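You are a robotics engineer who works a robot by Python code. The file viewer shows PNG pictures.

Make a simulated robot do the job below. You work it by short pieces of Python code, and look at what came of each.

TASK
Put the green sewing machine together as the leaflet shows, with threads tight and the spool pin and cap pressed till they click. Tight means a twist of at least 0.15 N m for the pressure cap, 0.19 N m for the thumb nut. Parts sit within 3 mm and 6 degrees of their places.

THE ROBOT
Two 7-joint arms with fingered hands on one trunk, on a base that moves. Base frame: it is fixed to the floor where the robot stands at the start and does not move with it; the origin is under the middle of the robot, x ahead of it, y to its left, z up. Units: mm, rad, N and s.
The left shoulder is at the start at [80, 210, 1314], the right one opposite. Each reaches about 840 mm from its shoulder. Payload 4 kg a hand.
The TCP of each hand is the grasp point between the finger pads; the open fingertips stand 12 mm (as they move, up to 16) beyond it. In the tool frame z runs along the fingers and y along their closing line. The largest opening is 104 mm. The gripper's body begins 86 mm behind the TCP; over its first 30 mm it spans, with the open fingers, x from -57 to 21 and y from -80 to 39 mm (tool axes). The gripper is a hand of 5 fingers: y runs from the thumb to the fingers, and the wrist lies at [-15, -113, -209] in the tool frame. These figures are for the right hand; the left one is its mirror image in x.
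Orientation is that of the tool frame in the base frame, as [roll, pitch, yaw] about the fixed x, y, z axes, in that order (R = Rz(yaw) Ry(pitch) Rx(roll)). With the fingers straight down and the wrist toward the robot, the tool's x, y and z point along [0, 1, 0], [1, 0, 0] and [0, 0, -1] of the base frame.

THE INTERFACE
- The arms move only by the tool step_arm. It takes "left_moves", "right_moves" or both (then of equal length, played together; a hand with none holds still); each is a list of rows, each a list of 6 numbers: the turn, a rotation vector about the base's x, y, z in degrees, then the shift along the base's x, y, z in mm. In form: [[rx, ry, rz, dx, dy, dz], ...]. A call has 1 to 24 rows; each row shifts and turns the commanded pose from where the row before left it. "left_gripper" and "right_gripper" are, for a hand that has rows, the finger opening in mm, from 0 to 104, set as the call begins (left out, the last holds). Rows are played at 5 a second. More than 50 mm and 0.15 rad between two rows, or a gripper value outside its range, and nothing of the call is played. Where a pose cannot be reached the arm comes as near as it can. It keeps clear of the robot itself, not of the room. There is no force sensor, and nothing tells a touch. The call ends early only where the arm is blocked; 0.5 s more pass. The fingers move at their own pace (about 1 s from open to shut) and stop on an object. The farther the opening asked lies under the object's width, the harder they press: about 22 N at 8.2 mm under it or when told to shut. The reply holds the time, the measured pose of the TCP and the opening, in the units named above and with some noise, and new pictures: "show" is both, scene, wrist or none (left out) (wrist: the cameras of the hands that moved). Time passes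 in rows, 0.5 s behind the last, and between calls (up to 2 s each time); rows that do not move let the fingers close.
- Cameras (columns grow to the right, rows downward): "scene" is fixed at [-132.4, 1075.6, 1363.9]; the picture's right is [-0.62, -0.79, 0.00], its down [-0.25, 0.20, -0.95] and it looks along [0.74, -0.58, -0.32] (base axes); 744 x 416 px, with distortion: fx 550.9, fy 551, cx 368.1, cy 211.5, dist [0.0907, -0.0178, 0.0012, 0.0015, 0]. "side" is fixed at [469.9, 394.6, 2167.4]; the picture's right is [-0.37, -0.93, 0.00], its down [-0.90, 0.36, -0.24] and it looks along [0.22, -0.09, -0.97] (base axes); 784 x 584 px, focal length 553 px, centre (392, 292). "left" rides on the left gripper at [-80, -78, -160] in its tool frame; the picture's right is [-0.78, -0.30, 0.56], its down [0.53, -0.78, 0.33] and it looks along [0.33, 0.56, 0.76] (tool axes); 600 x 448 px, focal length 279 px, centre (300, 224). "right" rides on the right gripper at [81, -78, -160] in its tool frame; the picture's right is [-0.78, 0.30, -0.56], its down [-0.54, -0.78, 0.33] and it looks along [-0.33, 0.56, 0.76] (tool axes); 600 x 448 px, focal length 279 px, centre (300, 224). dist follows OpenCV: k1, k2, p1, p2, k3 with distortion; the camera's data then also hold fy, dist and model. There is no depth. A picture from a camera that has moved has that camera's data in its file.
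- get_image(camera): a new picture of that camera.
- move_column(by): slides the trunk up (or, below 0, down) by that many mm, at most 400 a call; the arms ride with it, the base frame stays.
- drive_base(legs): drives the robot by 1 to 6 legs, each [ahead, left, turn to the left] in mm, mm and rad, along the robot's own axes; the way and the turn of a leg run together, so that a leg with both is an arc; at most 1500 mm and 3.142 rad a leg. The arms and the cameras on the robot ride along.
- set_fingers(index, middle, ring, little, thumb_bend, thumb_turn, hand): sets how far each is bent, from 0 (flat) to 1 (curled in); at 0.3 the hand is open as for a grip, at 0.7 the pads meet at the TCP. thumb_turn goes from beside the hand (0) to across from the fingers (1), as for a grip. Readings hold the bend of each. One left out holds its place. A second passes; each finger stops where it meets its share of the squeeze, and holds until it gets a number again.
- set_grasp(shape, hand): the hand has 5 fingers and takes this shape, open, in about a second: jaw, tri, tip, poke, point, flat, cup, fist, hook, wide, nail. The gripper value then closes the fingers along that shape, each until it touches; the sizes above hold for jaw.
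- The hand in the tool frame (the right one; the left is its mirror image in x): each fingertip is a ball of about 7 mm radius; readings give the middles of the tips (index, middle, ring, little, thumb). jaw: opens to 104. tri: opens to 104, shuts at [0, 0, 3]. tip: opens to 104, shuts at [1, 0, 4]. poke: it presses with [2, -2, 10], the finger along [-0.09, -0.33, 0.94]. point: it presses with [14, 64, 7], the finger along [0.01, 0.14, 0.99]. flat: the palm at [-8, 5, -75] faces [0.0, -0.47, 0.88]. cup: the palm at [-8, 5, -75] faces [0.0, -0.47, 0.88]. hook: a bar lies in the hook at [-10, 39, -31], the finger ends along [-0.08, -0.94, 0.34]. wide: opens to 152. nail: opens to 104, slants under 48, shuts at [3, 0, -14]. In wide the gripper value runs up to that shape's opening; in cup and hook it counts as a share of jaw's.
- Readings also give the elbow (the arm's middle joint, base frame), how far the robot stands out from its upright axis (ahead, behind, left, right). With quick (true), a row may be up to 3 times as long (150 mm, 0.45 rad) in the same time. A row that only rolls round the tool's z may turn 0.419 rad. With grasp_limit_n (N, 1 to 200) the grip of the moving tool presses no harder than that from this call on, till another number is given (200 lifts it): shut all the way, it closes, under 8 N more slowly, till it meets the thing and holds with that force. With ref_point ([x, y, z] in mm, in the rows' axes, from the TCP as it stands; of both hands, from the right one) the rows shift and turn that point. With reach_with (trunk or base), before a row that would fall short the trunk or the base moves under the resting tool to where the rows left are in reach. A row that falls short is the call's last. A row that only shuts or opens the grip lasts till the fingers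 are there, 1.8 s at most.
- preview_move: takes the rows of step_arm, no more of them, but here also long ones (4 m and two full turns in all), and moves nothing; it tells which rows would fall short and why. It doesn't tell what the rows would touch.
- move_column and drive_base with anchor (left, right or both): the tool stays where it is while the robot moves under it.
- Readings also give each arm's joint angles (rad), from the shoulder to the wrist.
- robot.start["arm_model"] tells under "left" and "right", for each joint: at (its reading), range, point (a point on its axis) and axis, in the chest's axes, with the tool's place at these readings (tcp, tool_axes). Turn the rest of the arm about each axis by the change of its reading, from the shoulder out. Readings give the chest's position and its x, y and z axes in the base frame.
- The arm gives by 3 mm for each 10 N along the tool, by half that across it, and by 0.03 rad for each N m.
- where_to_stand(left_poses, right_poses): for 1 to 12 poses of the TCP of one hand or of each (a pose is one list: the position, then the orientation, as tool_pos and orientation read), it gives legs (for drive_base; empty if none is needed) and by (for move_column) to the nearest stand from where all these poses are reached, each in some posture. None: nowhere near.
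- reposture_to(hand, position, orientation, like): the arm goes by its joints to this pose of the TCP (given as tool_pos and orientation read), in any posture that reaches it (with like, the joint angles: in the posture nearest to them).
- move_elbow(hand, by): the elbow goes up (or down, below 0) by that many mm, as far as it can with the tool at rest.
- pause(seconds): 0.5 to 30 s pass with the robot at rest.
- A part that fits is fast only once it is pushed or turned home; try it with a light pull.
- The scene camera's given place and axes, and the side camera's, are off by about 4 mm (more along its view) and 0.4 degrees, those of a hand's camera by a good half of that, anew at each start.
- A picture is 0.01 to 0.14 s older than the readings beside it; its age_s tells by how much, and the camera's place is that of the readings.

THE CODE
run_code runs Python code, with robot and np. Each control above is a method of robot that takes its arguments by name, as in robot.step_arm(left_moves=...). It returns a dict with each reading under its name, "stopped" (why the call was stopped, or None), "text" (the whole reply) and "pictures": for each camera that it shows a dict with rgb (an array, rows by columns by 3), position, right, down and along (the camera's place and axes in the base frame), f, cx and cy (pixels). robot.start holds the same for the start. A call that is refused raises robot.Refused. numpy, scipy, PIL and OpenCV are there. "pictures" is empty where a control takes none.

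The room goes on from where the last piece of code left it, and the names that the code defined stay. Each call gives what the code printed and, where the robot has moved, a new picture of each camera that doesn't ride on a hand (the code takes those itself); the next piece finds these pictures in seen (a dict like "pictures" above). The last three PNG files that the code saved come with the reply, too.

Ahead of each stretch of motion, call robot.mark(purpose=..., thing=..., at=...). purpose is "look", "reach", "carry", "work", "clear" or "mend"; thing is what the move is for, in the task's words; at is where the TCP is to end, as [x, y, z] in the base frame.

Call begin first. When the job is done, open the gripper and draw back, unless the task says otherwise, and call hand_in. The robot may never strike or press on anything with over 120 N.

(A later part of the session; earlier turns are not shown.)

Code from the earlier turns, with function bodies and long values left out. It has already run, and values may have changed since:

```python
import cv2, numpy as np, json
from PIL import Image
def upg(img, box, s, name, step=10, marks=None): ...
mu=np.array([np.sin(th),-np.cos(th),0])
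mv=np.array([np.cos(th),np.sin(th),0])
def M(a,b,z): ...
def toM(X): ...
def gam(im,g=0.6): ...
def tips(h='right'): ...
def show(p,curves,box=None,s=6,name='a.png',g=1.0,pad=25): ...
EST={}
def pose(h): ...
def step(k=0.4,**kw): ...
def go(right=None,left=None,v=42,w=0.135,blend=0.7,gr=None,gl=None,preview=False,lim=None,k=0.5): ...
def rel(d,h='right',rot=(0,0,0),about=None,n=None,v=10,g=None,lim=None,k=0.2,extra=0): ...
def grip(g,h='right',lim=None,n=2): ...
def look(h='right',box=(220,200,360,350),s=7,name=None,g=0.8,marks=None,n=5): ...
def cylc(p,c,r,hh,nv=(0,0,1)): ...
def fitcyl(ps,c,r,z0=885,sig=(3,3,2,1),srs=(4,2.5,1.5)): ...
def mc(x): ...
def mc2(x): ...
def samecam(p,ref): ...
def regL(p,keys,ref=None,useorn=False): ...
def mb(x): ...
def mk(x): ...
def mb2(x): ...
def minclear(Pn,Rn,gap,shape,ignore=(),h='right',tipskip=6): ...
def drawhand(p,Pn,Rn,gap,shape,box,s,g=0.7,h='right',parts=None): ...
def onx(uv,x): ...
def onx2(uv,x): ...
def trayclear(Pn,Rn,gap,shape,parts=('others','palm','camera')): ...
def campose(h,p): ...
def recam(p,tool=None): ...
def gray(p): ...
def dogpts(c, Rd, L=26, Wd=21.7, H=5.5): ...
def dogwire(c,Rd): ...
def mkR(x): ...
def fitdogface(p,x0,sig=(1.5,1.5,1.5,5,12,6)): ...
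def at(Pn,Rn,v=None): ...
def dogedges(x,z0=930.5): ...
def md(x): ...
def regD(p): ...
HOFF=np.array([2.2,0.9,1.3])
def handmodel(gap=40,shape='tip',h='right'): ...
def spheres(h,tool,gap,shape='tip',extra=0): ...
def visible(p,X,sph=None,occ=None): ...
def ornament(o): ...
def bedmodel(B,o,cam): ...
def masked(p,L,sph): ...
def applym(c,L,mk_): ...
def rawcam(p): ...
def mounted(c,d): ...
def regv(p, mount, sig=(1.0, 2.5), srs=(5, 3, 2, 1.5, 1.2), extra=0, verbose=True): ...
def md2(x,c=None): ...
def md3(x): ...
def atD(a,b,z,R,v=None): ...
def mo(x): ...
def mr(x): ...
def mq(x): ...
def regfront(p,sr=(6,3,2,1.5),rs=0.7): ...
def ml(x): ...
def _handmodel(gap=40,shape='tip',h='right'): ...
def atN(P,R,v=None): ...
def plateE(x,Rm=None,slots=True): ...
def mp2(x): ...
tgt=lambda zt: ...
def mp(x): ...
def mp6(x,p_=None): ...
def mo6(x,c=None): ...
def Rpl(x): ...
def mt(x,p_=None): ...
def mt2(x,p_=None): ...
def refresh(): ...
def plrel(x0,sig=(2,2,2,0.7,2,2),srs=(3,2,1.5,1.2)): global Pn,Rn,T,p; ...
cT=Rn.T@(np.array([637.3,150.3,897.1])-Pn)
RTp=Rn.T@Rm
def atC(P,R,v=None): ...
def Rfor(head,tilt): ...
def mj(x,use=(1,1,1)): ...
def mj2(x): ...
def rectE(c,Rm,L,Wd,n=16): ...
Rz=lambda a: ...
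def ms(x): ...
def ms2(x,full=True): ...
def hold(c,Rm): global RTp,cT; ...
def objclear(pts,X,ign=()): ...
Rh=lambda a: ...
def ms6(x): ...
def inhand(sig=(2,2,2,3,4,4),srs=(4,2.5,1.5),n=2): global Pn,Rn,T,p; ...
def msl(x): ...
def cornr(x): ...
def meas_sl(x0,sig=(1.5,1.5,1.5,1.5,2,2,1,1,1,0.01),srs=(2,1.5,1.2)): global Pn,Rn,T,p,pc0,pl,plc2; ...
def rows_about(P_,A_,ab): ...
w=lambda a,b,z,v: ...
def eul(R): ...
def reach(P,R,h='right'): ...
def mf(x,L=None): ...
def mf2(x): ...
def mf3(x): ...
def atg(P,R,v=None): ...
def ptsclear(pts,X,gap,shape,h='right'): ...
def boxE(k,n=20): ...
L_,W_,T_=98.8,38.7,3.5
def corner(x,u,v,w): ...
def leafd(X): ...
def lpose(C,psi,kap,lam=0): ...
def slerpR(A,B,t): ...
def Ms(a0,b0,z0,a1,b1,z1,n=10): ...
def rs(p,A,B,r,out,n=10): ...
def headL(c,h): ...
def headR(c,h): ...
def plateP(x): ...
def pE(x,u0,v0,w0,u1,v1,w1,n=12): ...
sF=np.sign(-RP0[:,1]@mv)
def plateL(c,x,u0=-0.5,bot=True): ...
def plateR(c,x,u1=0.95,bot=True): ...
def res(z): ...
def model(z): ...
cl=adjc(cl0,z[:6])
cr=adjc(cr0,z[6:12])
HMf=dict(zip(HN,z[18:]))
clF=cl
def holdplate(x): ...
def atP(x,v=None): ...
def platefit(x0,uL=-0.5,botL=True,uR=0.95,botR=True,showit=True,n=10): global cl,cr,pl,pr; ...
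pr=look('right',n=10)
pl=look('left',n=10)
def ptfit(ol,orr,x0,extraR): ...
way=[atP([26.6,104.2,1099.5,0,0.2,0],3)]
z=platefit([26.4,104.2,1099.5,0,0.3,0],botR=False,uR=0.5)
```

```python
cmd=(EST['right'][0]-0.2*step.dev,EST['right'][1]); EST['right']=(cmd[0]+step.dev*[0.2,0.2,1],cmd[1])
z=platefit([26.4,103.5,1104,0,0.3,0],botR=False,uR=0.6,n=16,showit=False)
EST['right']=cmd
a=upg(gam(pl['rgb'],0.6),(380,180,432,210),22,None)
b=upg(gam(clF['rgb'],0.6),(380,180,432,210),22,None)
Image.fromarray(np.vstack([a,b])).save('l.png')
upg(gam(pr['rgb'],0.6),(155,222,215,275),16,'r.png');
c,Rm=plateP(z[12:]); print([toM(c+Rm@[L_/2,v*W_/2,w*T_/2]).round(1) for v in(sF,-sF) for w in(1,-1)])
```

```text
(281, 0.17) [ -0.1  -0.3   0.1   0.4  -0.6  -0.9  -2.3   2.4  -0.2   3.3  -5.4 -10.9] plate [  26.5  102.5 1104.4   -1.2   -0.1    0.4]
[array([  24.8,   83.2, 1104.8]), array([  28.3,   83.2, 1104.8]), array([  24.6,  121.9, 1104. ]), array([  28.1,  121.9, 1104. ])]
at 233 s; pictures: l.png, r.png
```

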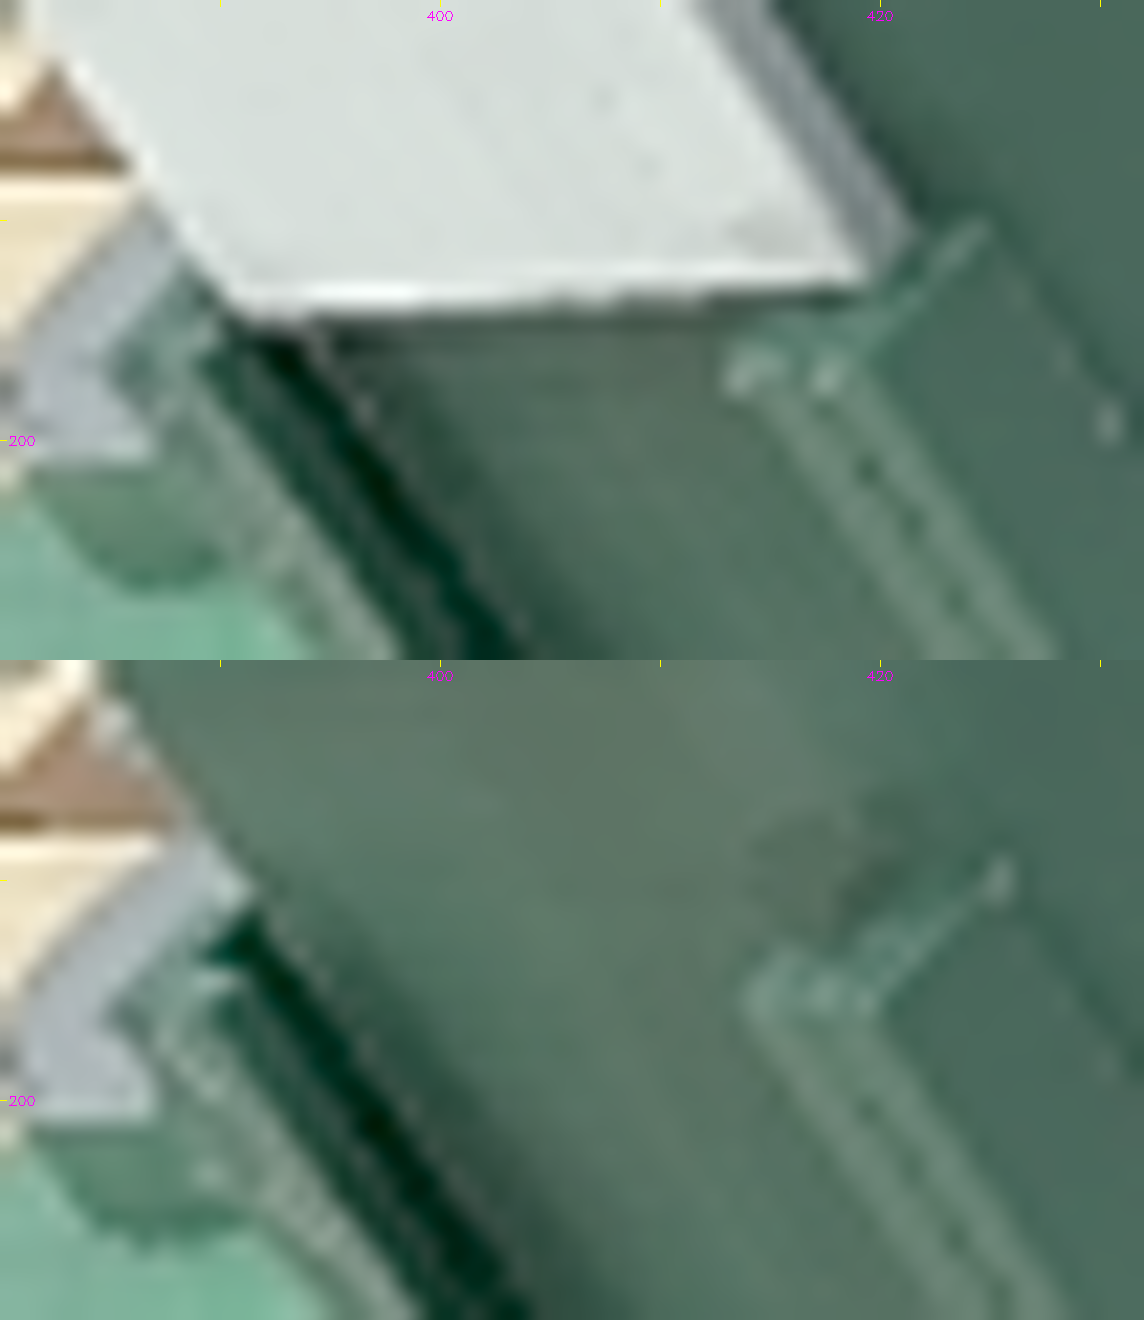

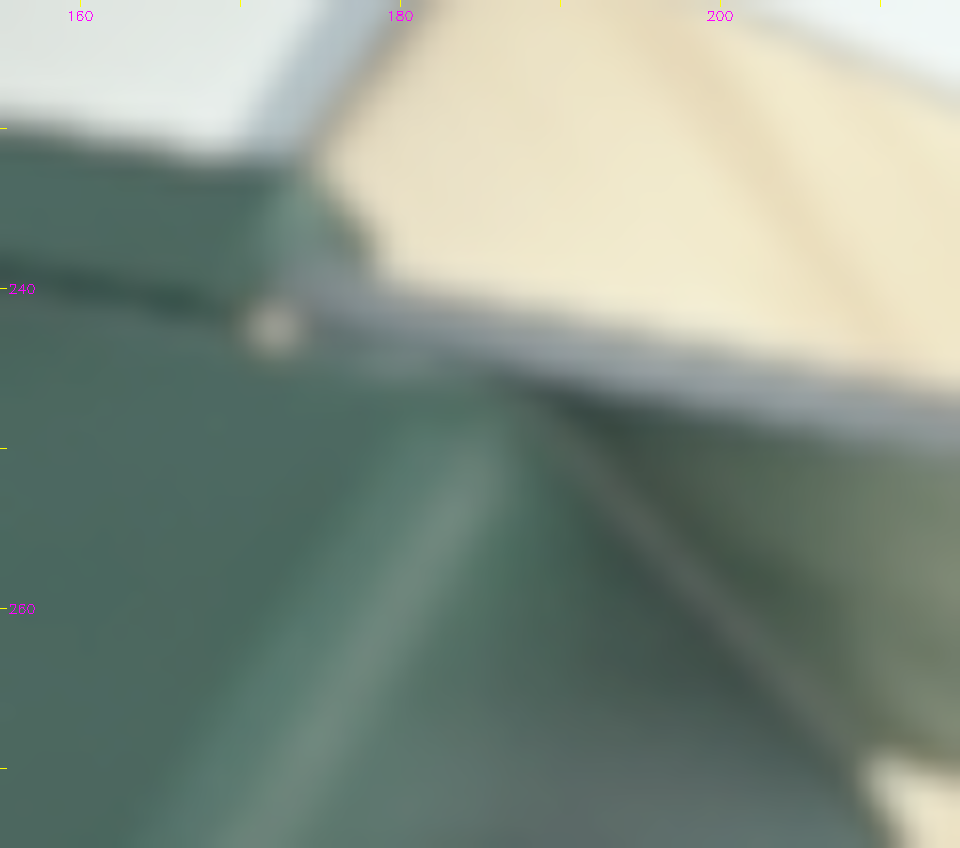

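```python
Pn,Rn=pose('right')
low=M(26.5,102.5,1104.4)
rel([0,0,5.0]+0.6*mv,n=1,k=0)
rel(1.3*mv,rot=0.9*mu,about=low-Pn-[0,0,4],n=1,k=0)
rel([0,0,-7],n=3,k=0.2)
z=platefit([26.4,104.2,1098,0,0,0],botR=False,uR=0.5,n=10)
```

```text
est [ 693.8  530.3 1198.3] dev [ 0.3 -0.2 -0.2] [-0.13  0.1  -0.23] gap 0.0
est [ 693.6  530.3 1198.3] dev [0.8 0.4 0.1] [-0.07  0.54 -0.13] gap 0.0
est [ 693.7  530.3 1192.5] dev [0.5 0.2 5.7] [ 0.28 -0.06 -0.2 ] gap 0.0
(232, 0.14) [ -0.1  -0.2   0.   -0.2  -0.2  -0.7  -2.9   2.3   1.5   4.3  -5.  -10.8] plate [  26.5  103.3 1100.9   -1.3   -0.3    0.4]
at 235 s; pictures: scene, side, l.png, r.png
```

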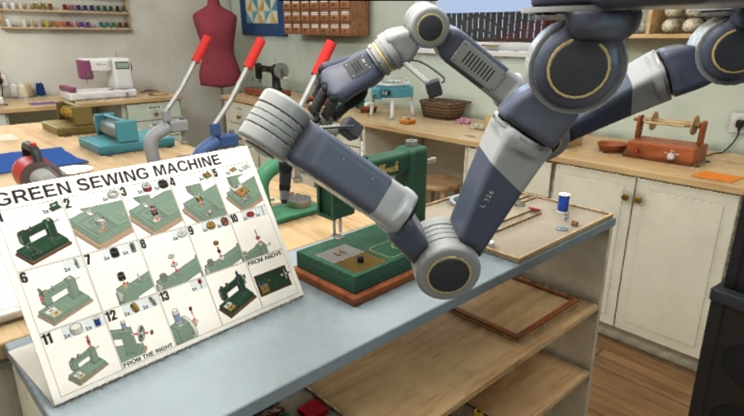

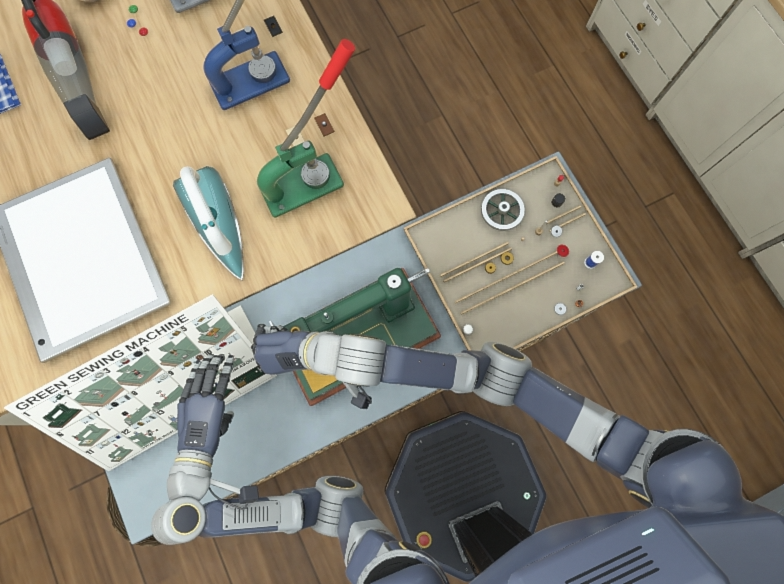

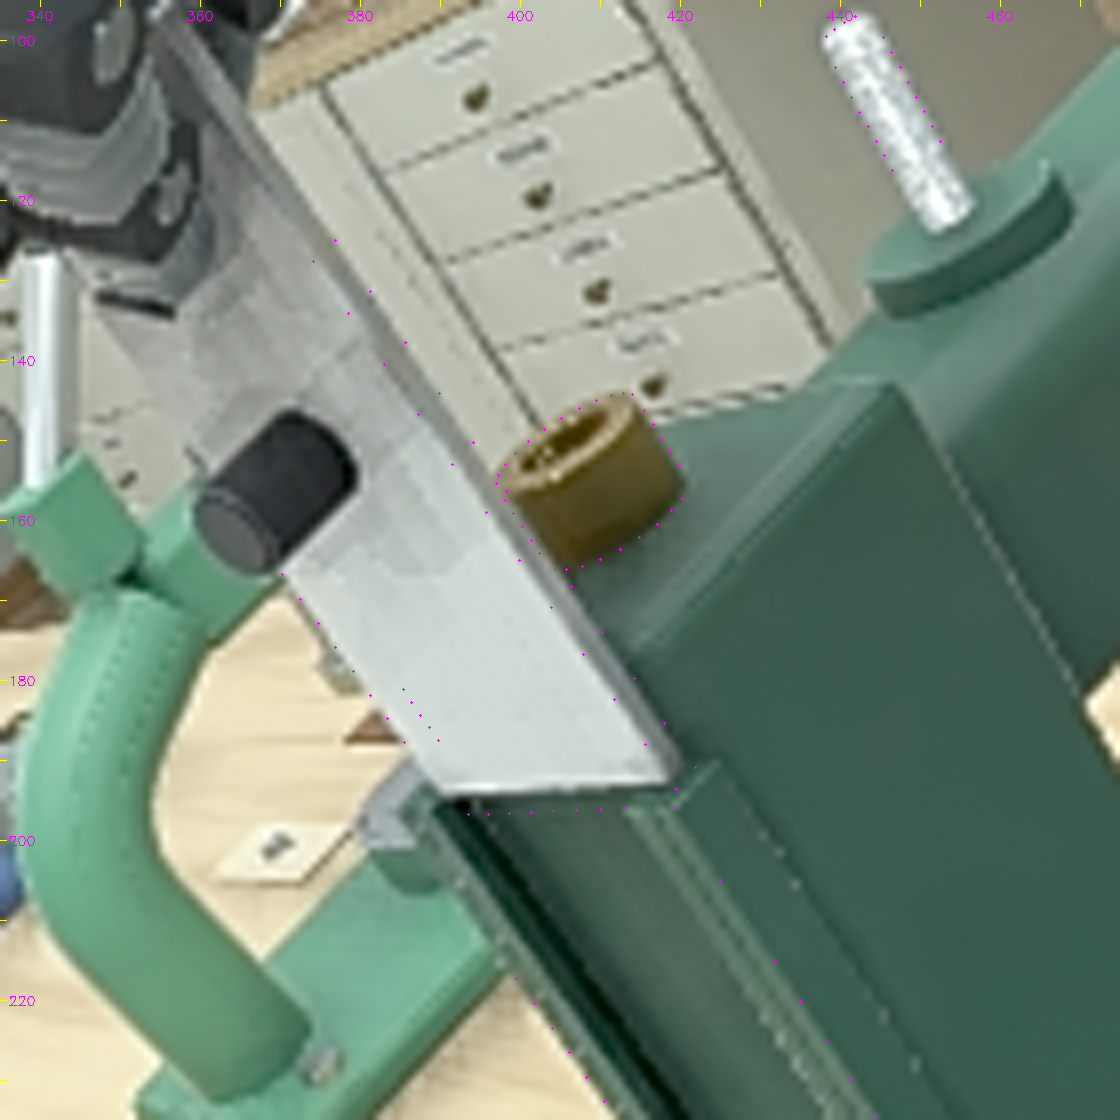

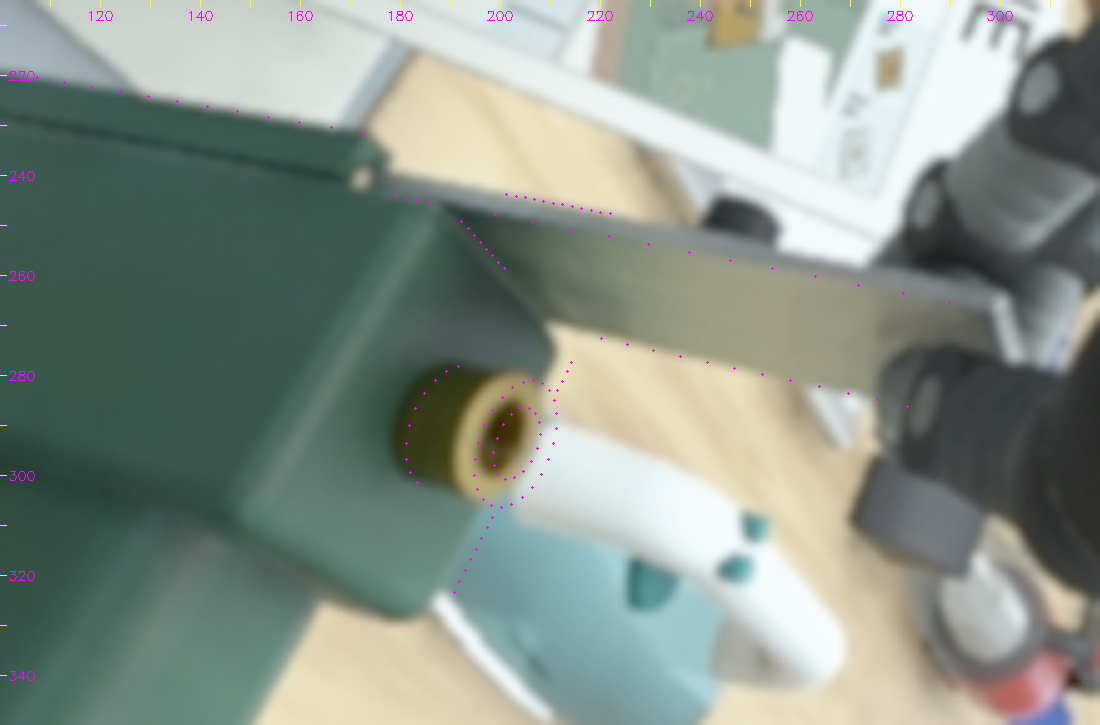

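```python
cmd=(EST['right'][0]-0.2*step.dev,EST['right'][1]); EST['right']=(cmd[0]+step.dev*[0.2,0.2,1],cmd[1])
plprev=pl; prprev=pr
z=platefit([26.4,103.8,1104.3,-1,0,0],botR=False,uR=0.6,n=20,showit=False)
EST['right']=cmd
c,Rm=plateP(z[12:]); print([toM(c+Rm@[L_/2,v*W_/2,w*T_/2]).round(1) for v in(sF,-sF) for w in(1,-1)])
def railE(h,wall=3.0,lip=5.5,lt=2.5):
    g=type('o',(),h); o=[]
    for b,s in((g.rb0,1),(g.rb1,-1)):
        P_=[(28.3,b),(g.ao,b),(g.ao,b+s*lip),(g.ao+lt,b+s*lip),(g.ao+lt,b+s*wall),(28.3,b+s*wall)]
        o+=[Ms(*P_[i],g.rz,*P_[i+1],g.rz,6) for i in range(5)]
    return o
a=show(cl,railE(HMf),box=(380,180,432,210),s=22,name=None,g=0.6)
b=show(clF,railE(HMf),box=(380,180,432,210),s=22,name=None,g=0.6)
Image.fromarray(np.vstack([a,b])).save('l.png')
show(cr,railE(HMf)[:5],box=(155,222,200,255),s=22,name='r.png',g=0.6);
```

```text
(286, 0.19) [ -0.1  -0.2   0.   -0.2  -0.2  -0.7  -2.8   2.2  -0.3   5.3  -4.3 -11.2] plate [  26.4  103.5 1104.3   -1.2   -0.1    0.4]
[array([  24.8,   84.1, 1104.7]), array([  28.3,   84.2, 1104.7]), array([  24.5,  122.8, 1103.9]), array([  28. ,  122.8, 1103.9])]
at 235 s; pictures: l.png, r.png
```

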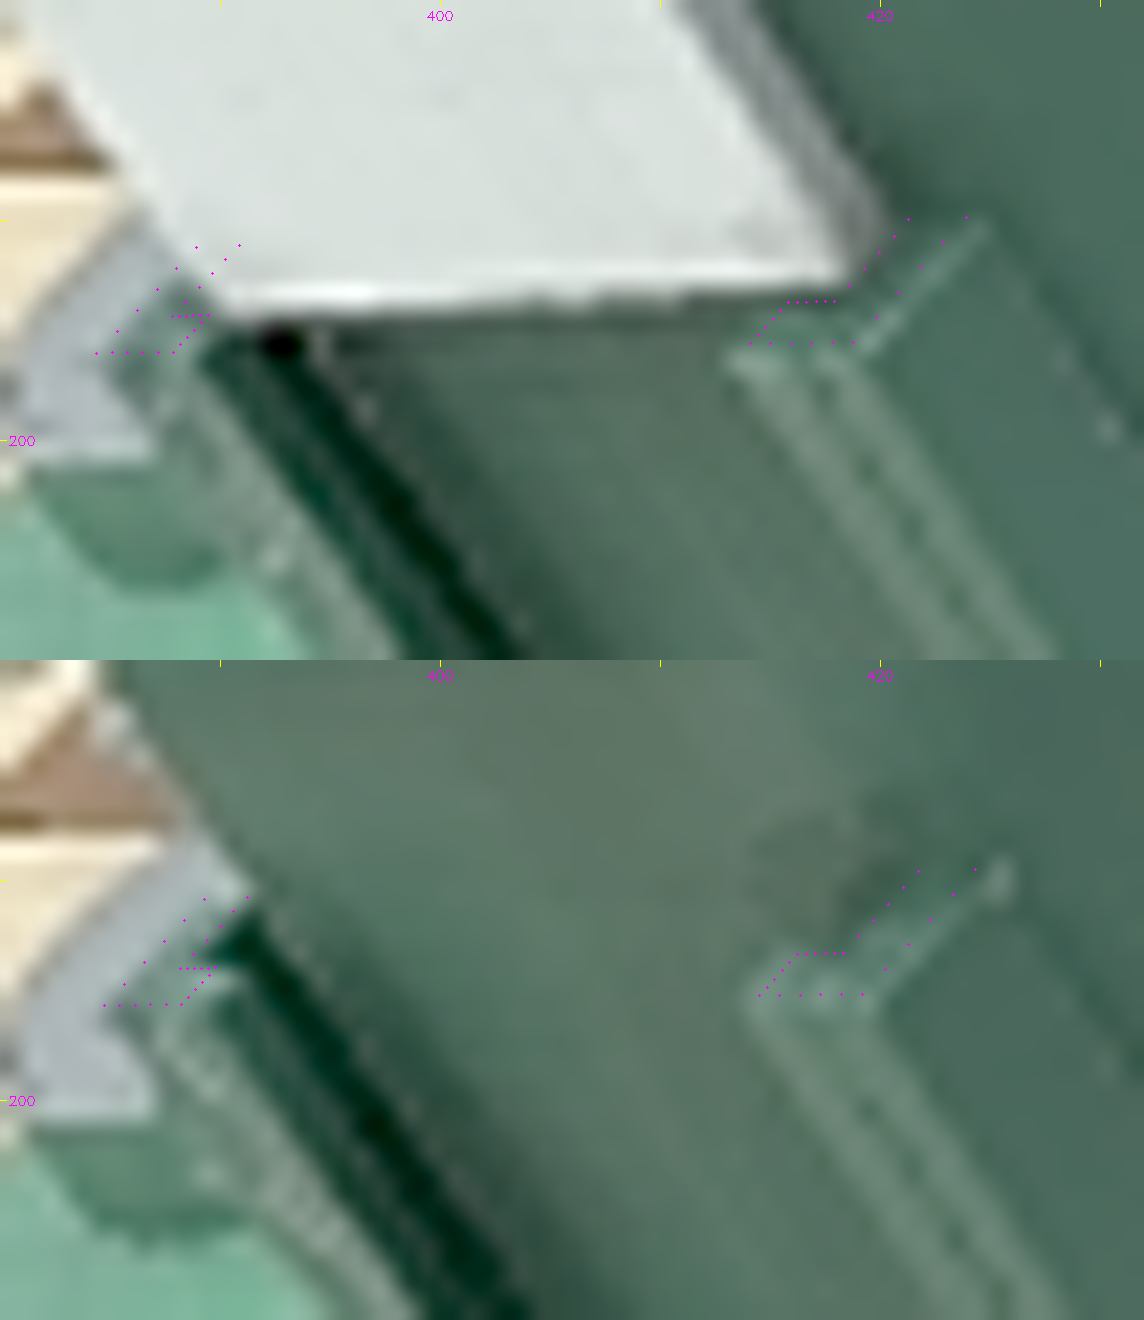

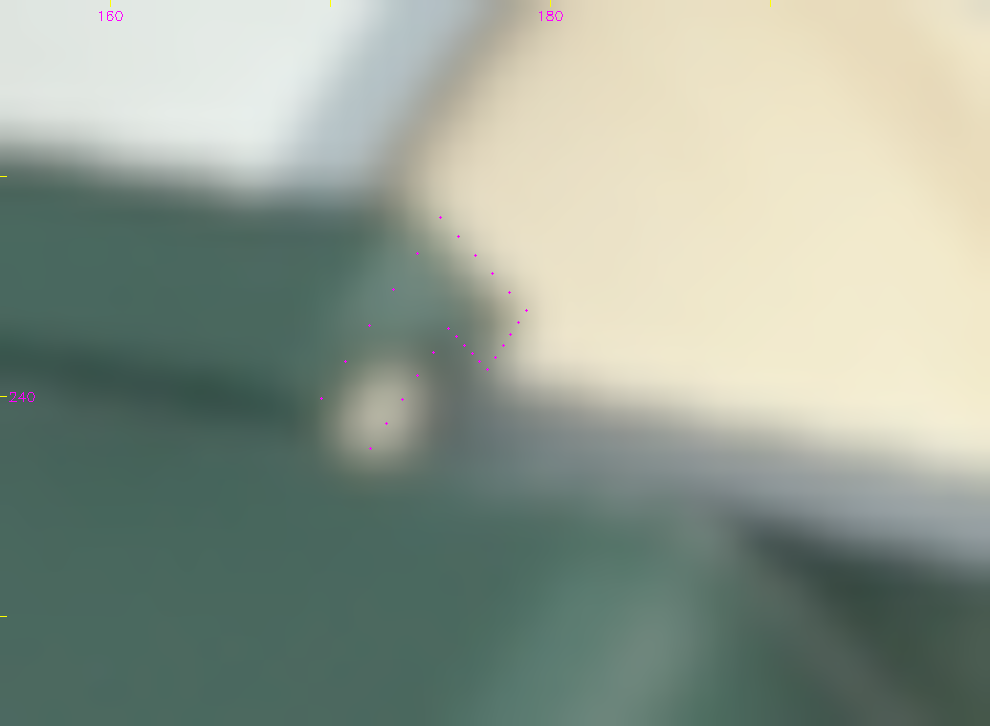

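```python
Pn,Rn=pose('right')
r=step(k=0,right_moves=[[0,0,0,0,0,4.8],[0,0,0,*(1.0*mv+[0,0,0.3])],[0,0,0,*(1.0*mv)],[0,0,0,*(0.3*mv+[0,0,-1.2])],[0,0,0,0,0,-1.5]])
print(step.dev.round(1))
cmd=EST['right']; EST['right']=(cmd[0]+step.dev*[0.2,0.2,0.8],cmd[1]); crz=z[6:12].copy()
z=platefit([26.4,104.6,1102.5,-1,0,0],botR=False,uR=0.6,n=12)
EST['right']=cmd
c,Rm=plateP(z[12:]); print([toM(c+Rm@[L_/2,v*W_/2,w*T_/2]).round(1) for v in(sF,-sF) for w in(1,-1)])
upg(gam(pl['rgb'],0.6),(380,180,432,210),22,'a.png');
```

```text
[-0.1  0.4  2.5]
(286, 0.17) [ -0.1  -0.1   0.1  -0.1  -0.3  -0.2  -3.4   1.9   0.8   5.5  -3.9 -11.3] plate [  26.5  103.4 1103.9   -2.5   -0.1    0.5]
[array([  24.9,   84. , 1104.7]), array([  28.4,   84.1, 1104.7]), array([  24.5,  122.7, 1103. ]), array([  28. ,  122.7, 1103.1])]
at 236 s; pictures: scene, side, l.png, r.png, a.png
```

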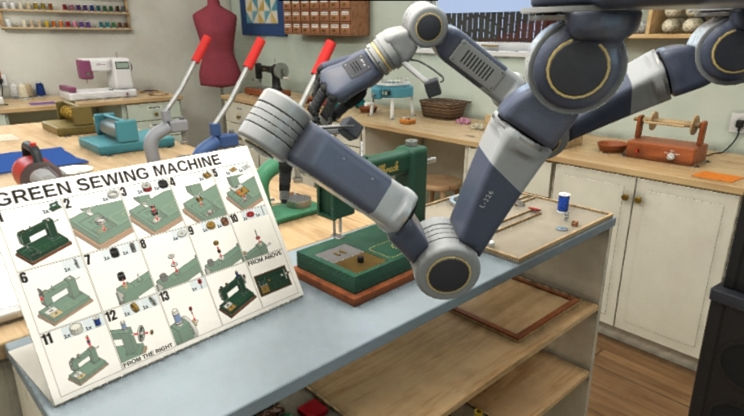

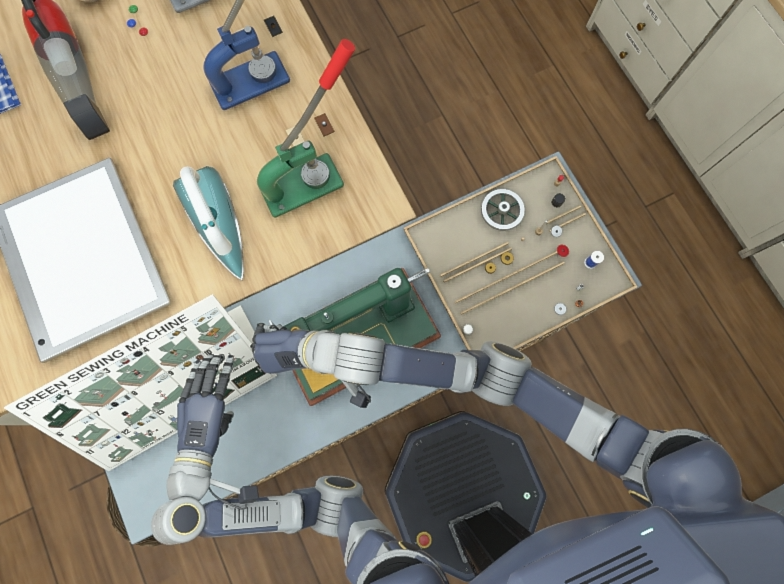

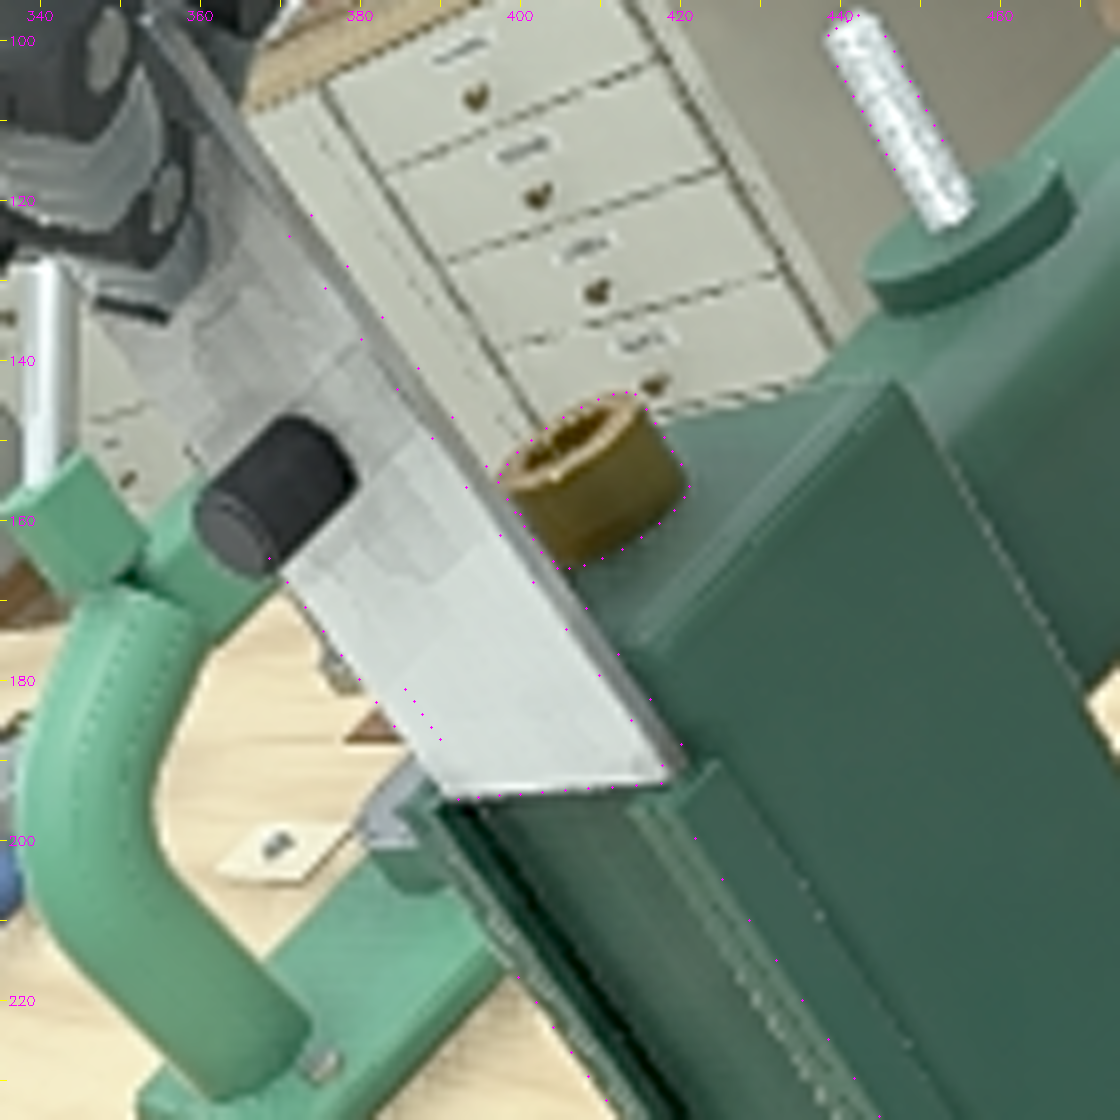

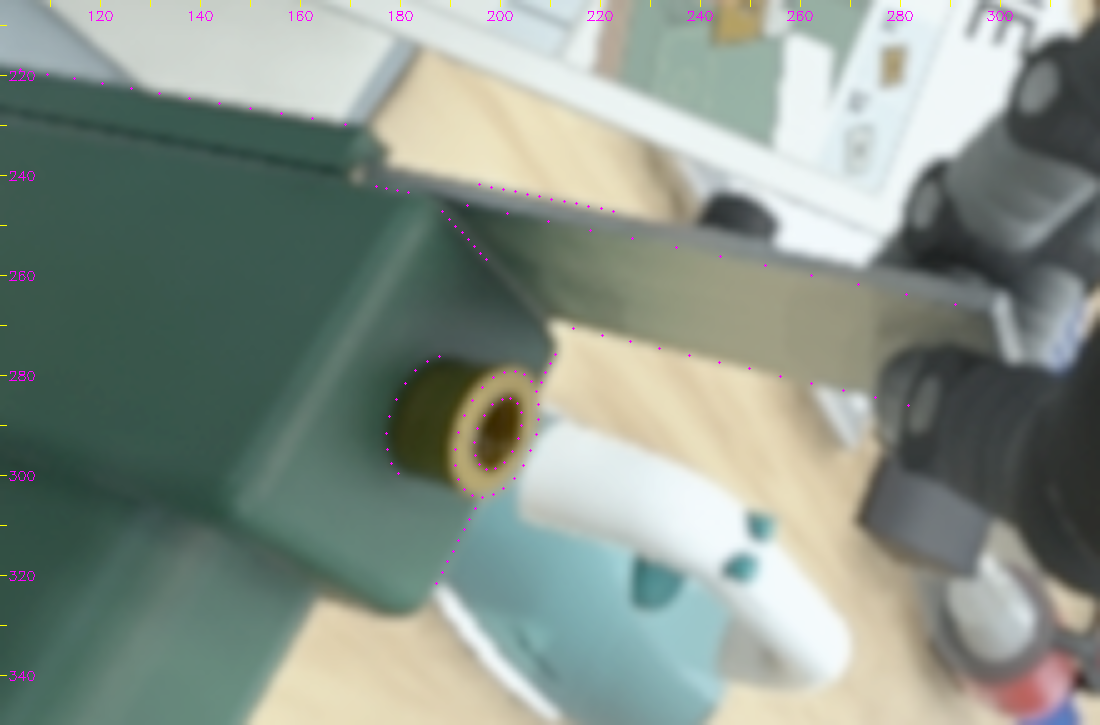

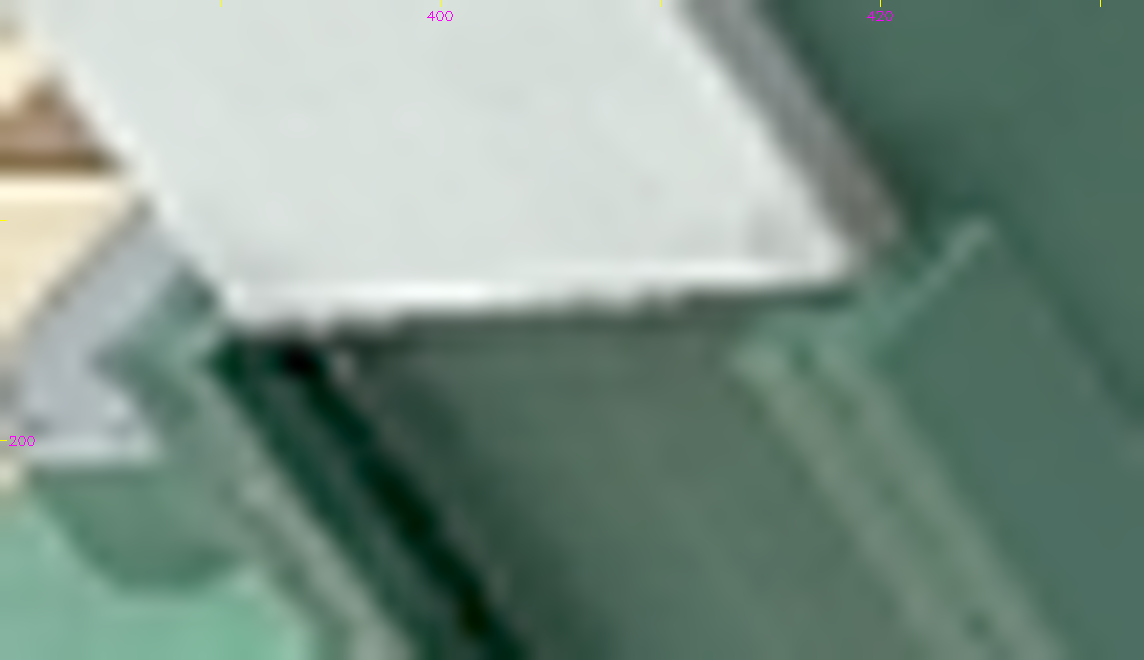

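```python
r=step(k=0,right_moves=[[0,0,0,0,0,2.0],[0,0,0,0,0,1.6]])
print(step.dev.round(1))
crz=z[6:12].copy()
z=platefit([26.4,104.2,1105,-2,0,0],botR=False,uR=0.6,n=12)
c,Rm=plateP(z[12:]); print([toM(c+Rm@[L_/2,v*W_/2,w*T_/2]).round(1) for v in(sF,-sF) for w in(1,-1)])
upg(gam(pl['rgb'],0.6),(380,180,432,210),22,'a.png');
```

```text
[0.2 0.6 0.1]
(287, 0.16) [  0.1  -0.2  -0.   -0.4  -0.4  -0.3  -3.    1.4  -0.    2.8  -2.9 -10.3] plate [  25.7  104.  1104.1   -2.3    0.2   -1.8]
[array([  23.4,   84.7, 1104.9]), array([  26.9,   84.6, 1104.9]), array([  24.6,  123.3, 1103.4]), array([  28.1,  123.2, 1103.4])]
at 237 s; pictures: scene, side, l.png, r.png, a.png
```

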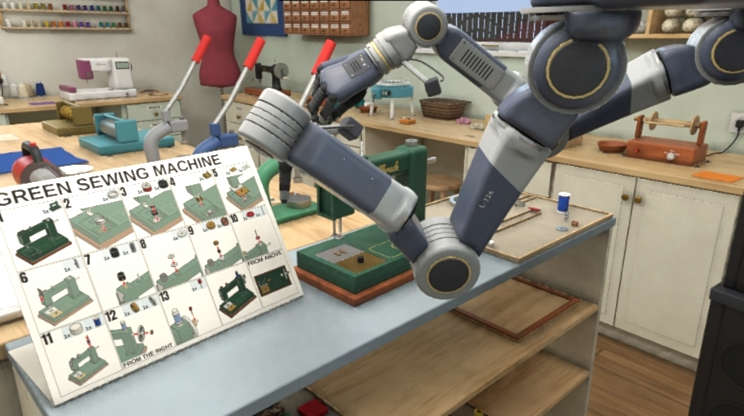

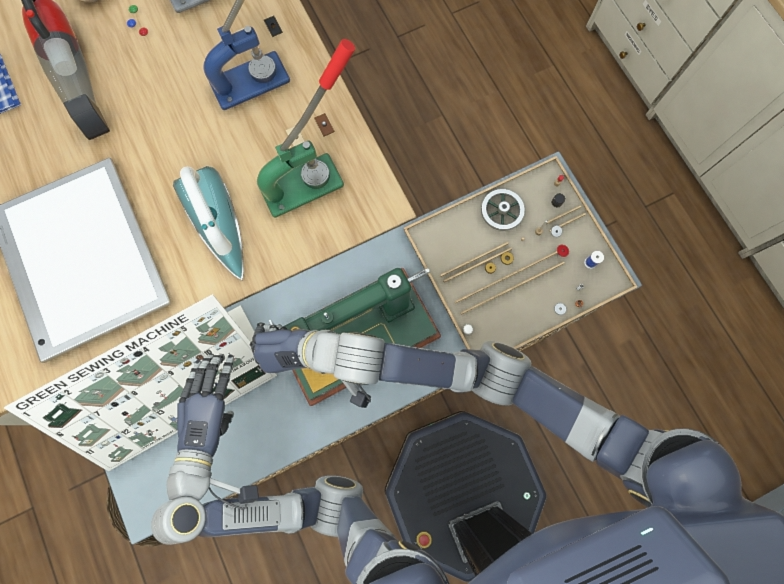

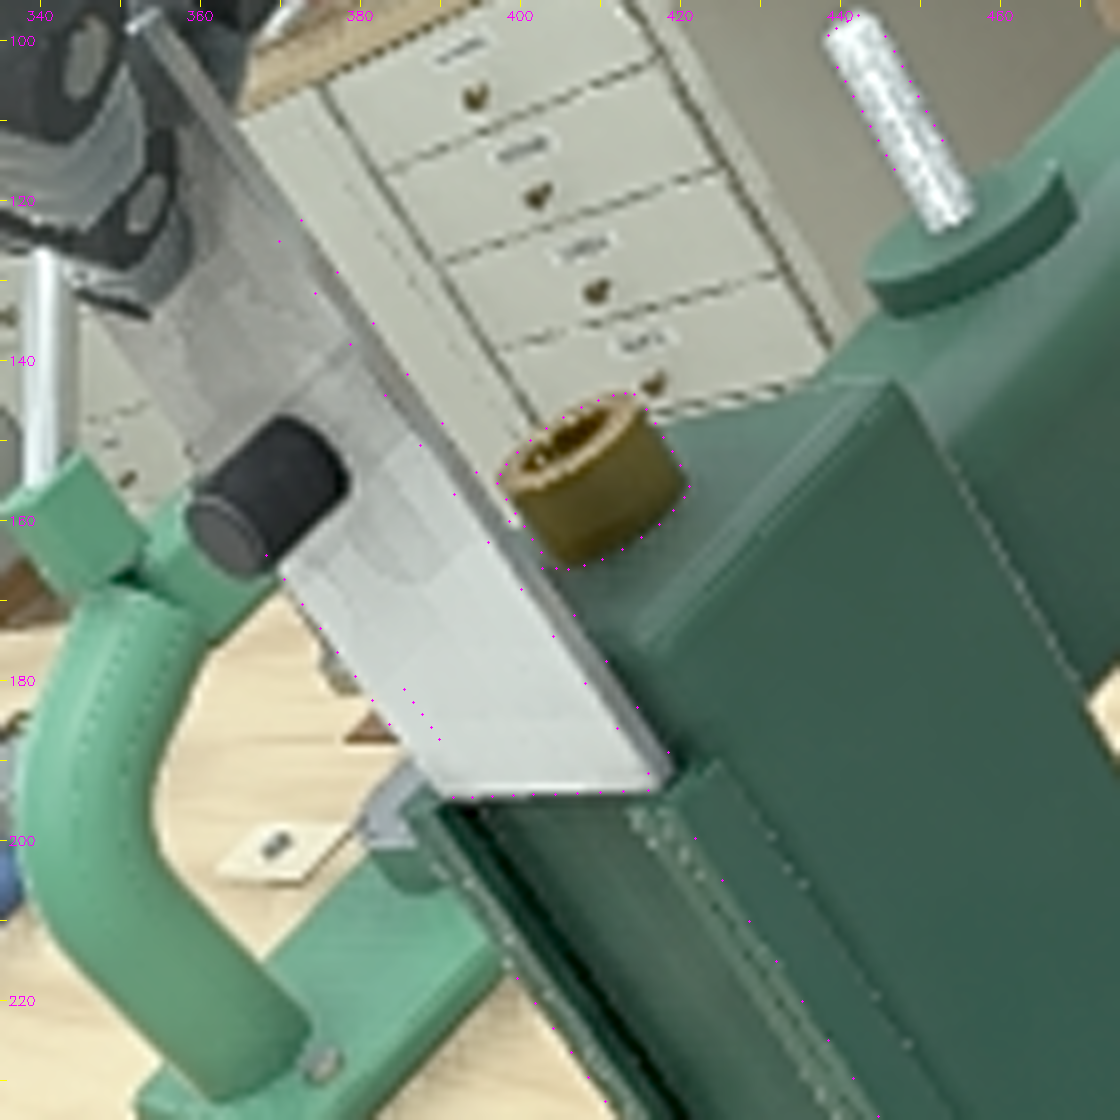

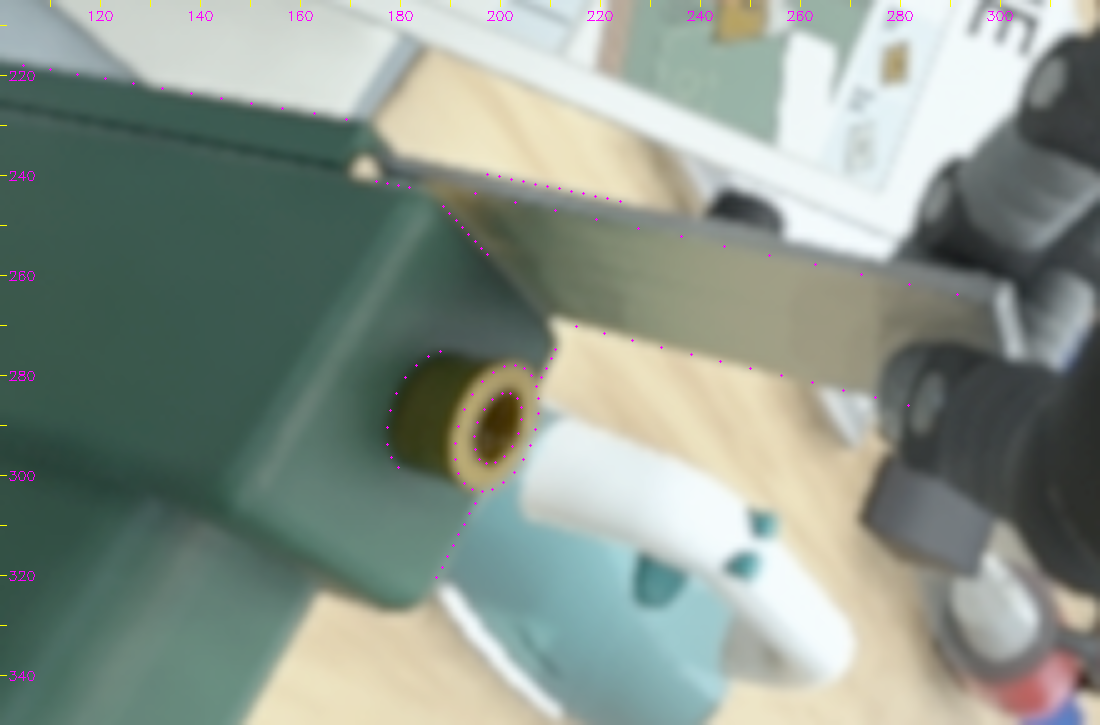

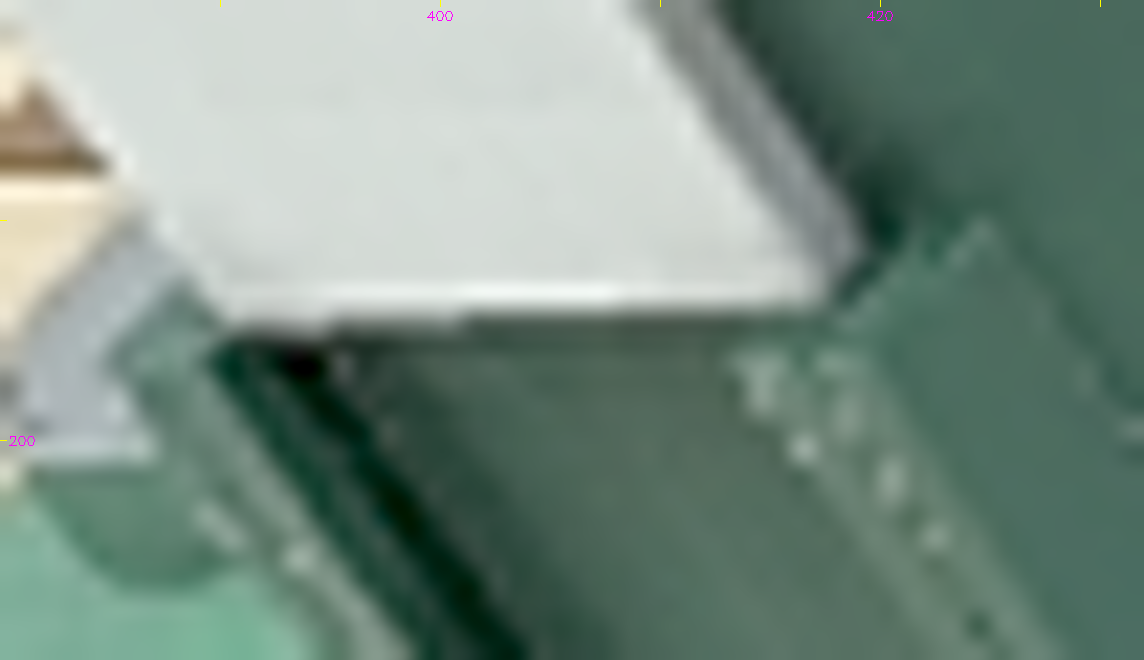

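```python
crz=z[6:12].copy(); holdplate(z[12:])
way=[atP([26.7,104.9,1104.4,-1.7,-0.1,0.6],3),atP([26.7,104.9,1100.5,-1.2,-0.1,0.6],2)]
go(right=way,k=0.0,blend=0.2,w=0.04); print(step.dev.round(1))
cmd=EST['right']; EST['right']=(cmd[0]+step.dev*[0.2,0.2,0.8],cmd[1])
z=platefit([26.5,104.4,1101+0.8*step.dev[2],-1.5,0,0],botR=False,uR=0.6,n=12)
EST['right']=cmd
c,Rm=plateP(z[12:]); print([toM(c+Rm@[L_/2,v*W_/2,w*T_/2]).round(1) for v in(sF,-sF) for w in(1,-1)])
upg(gam(pl['rgb'],0.6),(380,180,432,210),22,'a.png');
```

```text
right n 4 at [ 694.7  531.3 1193.5] err [-0.4  1.2 -0.2] [-0.24  0.11 -0.2 ] gap 0.0 q [-0.57  1.14 -0.49  1.17  0.39 -1.23 -0.88] elb [ 483.  177. 1171.]
[-0.4  1.2 -0.2]
(290, 0.18) [ -0.1  -0.3  -0.   -0.4  -0.2   0.5  -3.    2.    0.3   1.6  -5.2 -10.2] plate [  26.6  104.7 1101.5   -1.8   -0.6    0.7]
[array([  25.1,   85.3, 1102. ]), array([  28.6,   85.3, 1102.1]), array([  24.6,  124. , 1100.8]), array([  28.1,  124. , 1100.9])]
at 238 s; pictures: scene, side, l.png, r.png, a.png
```

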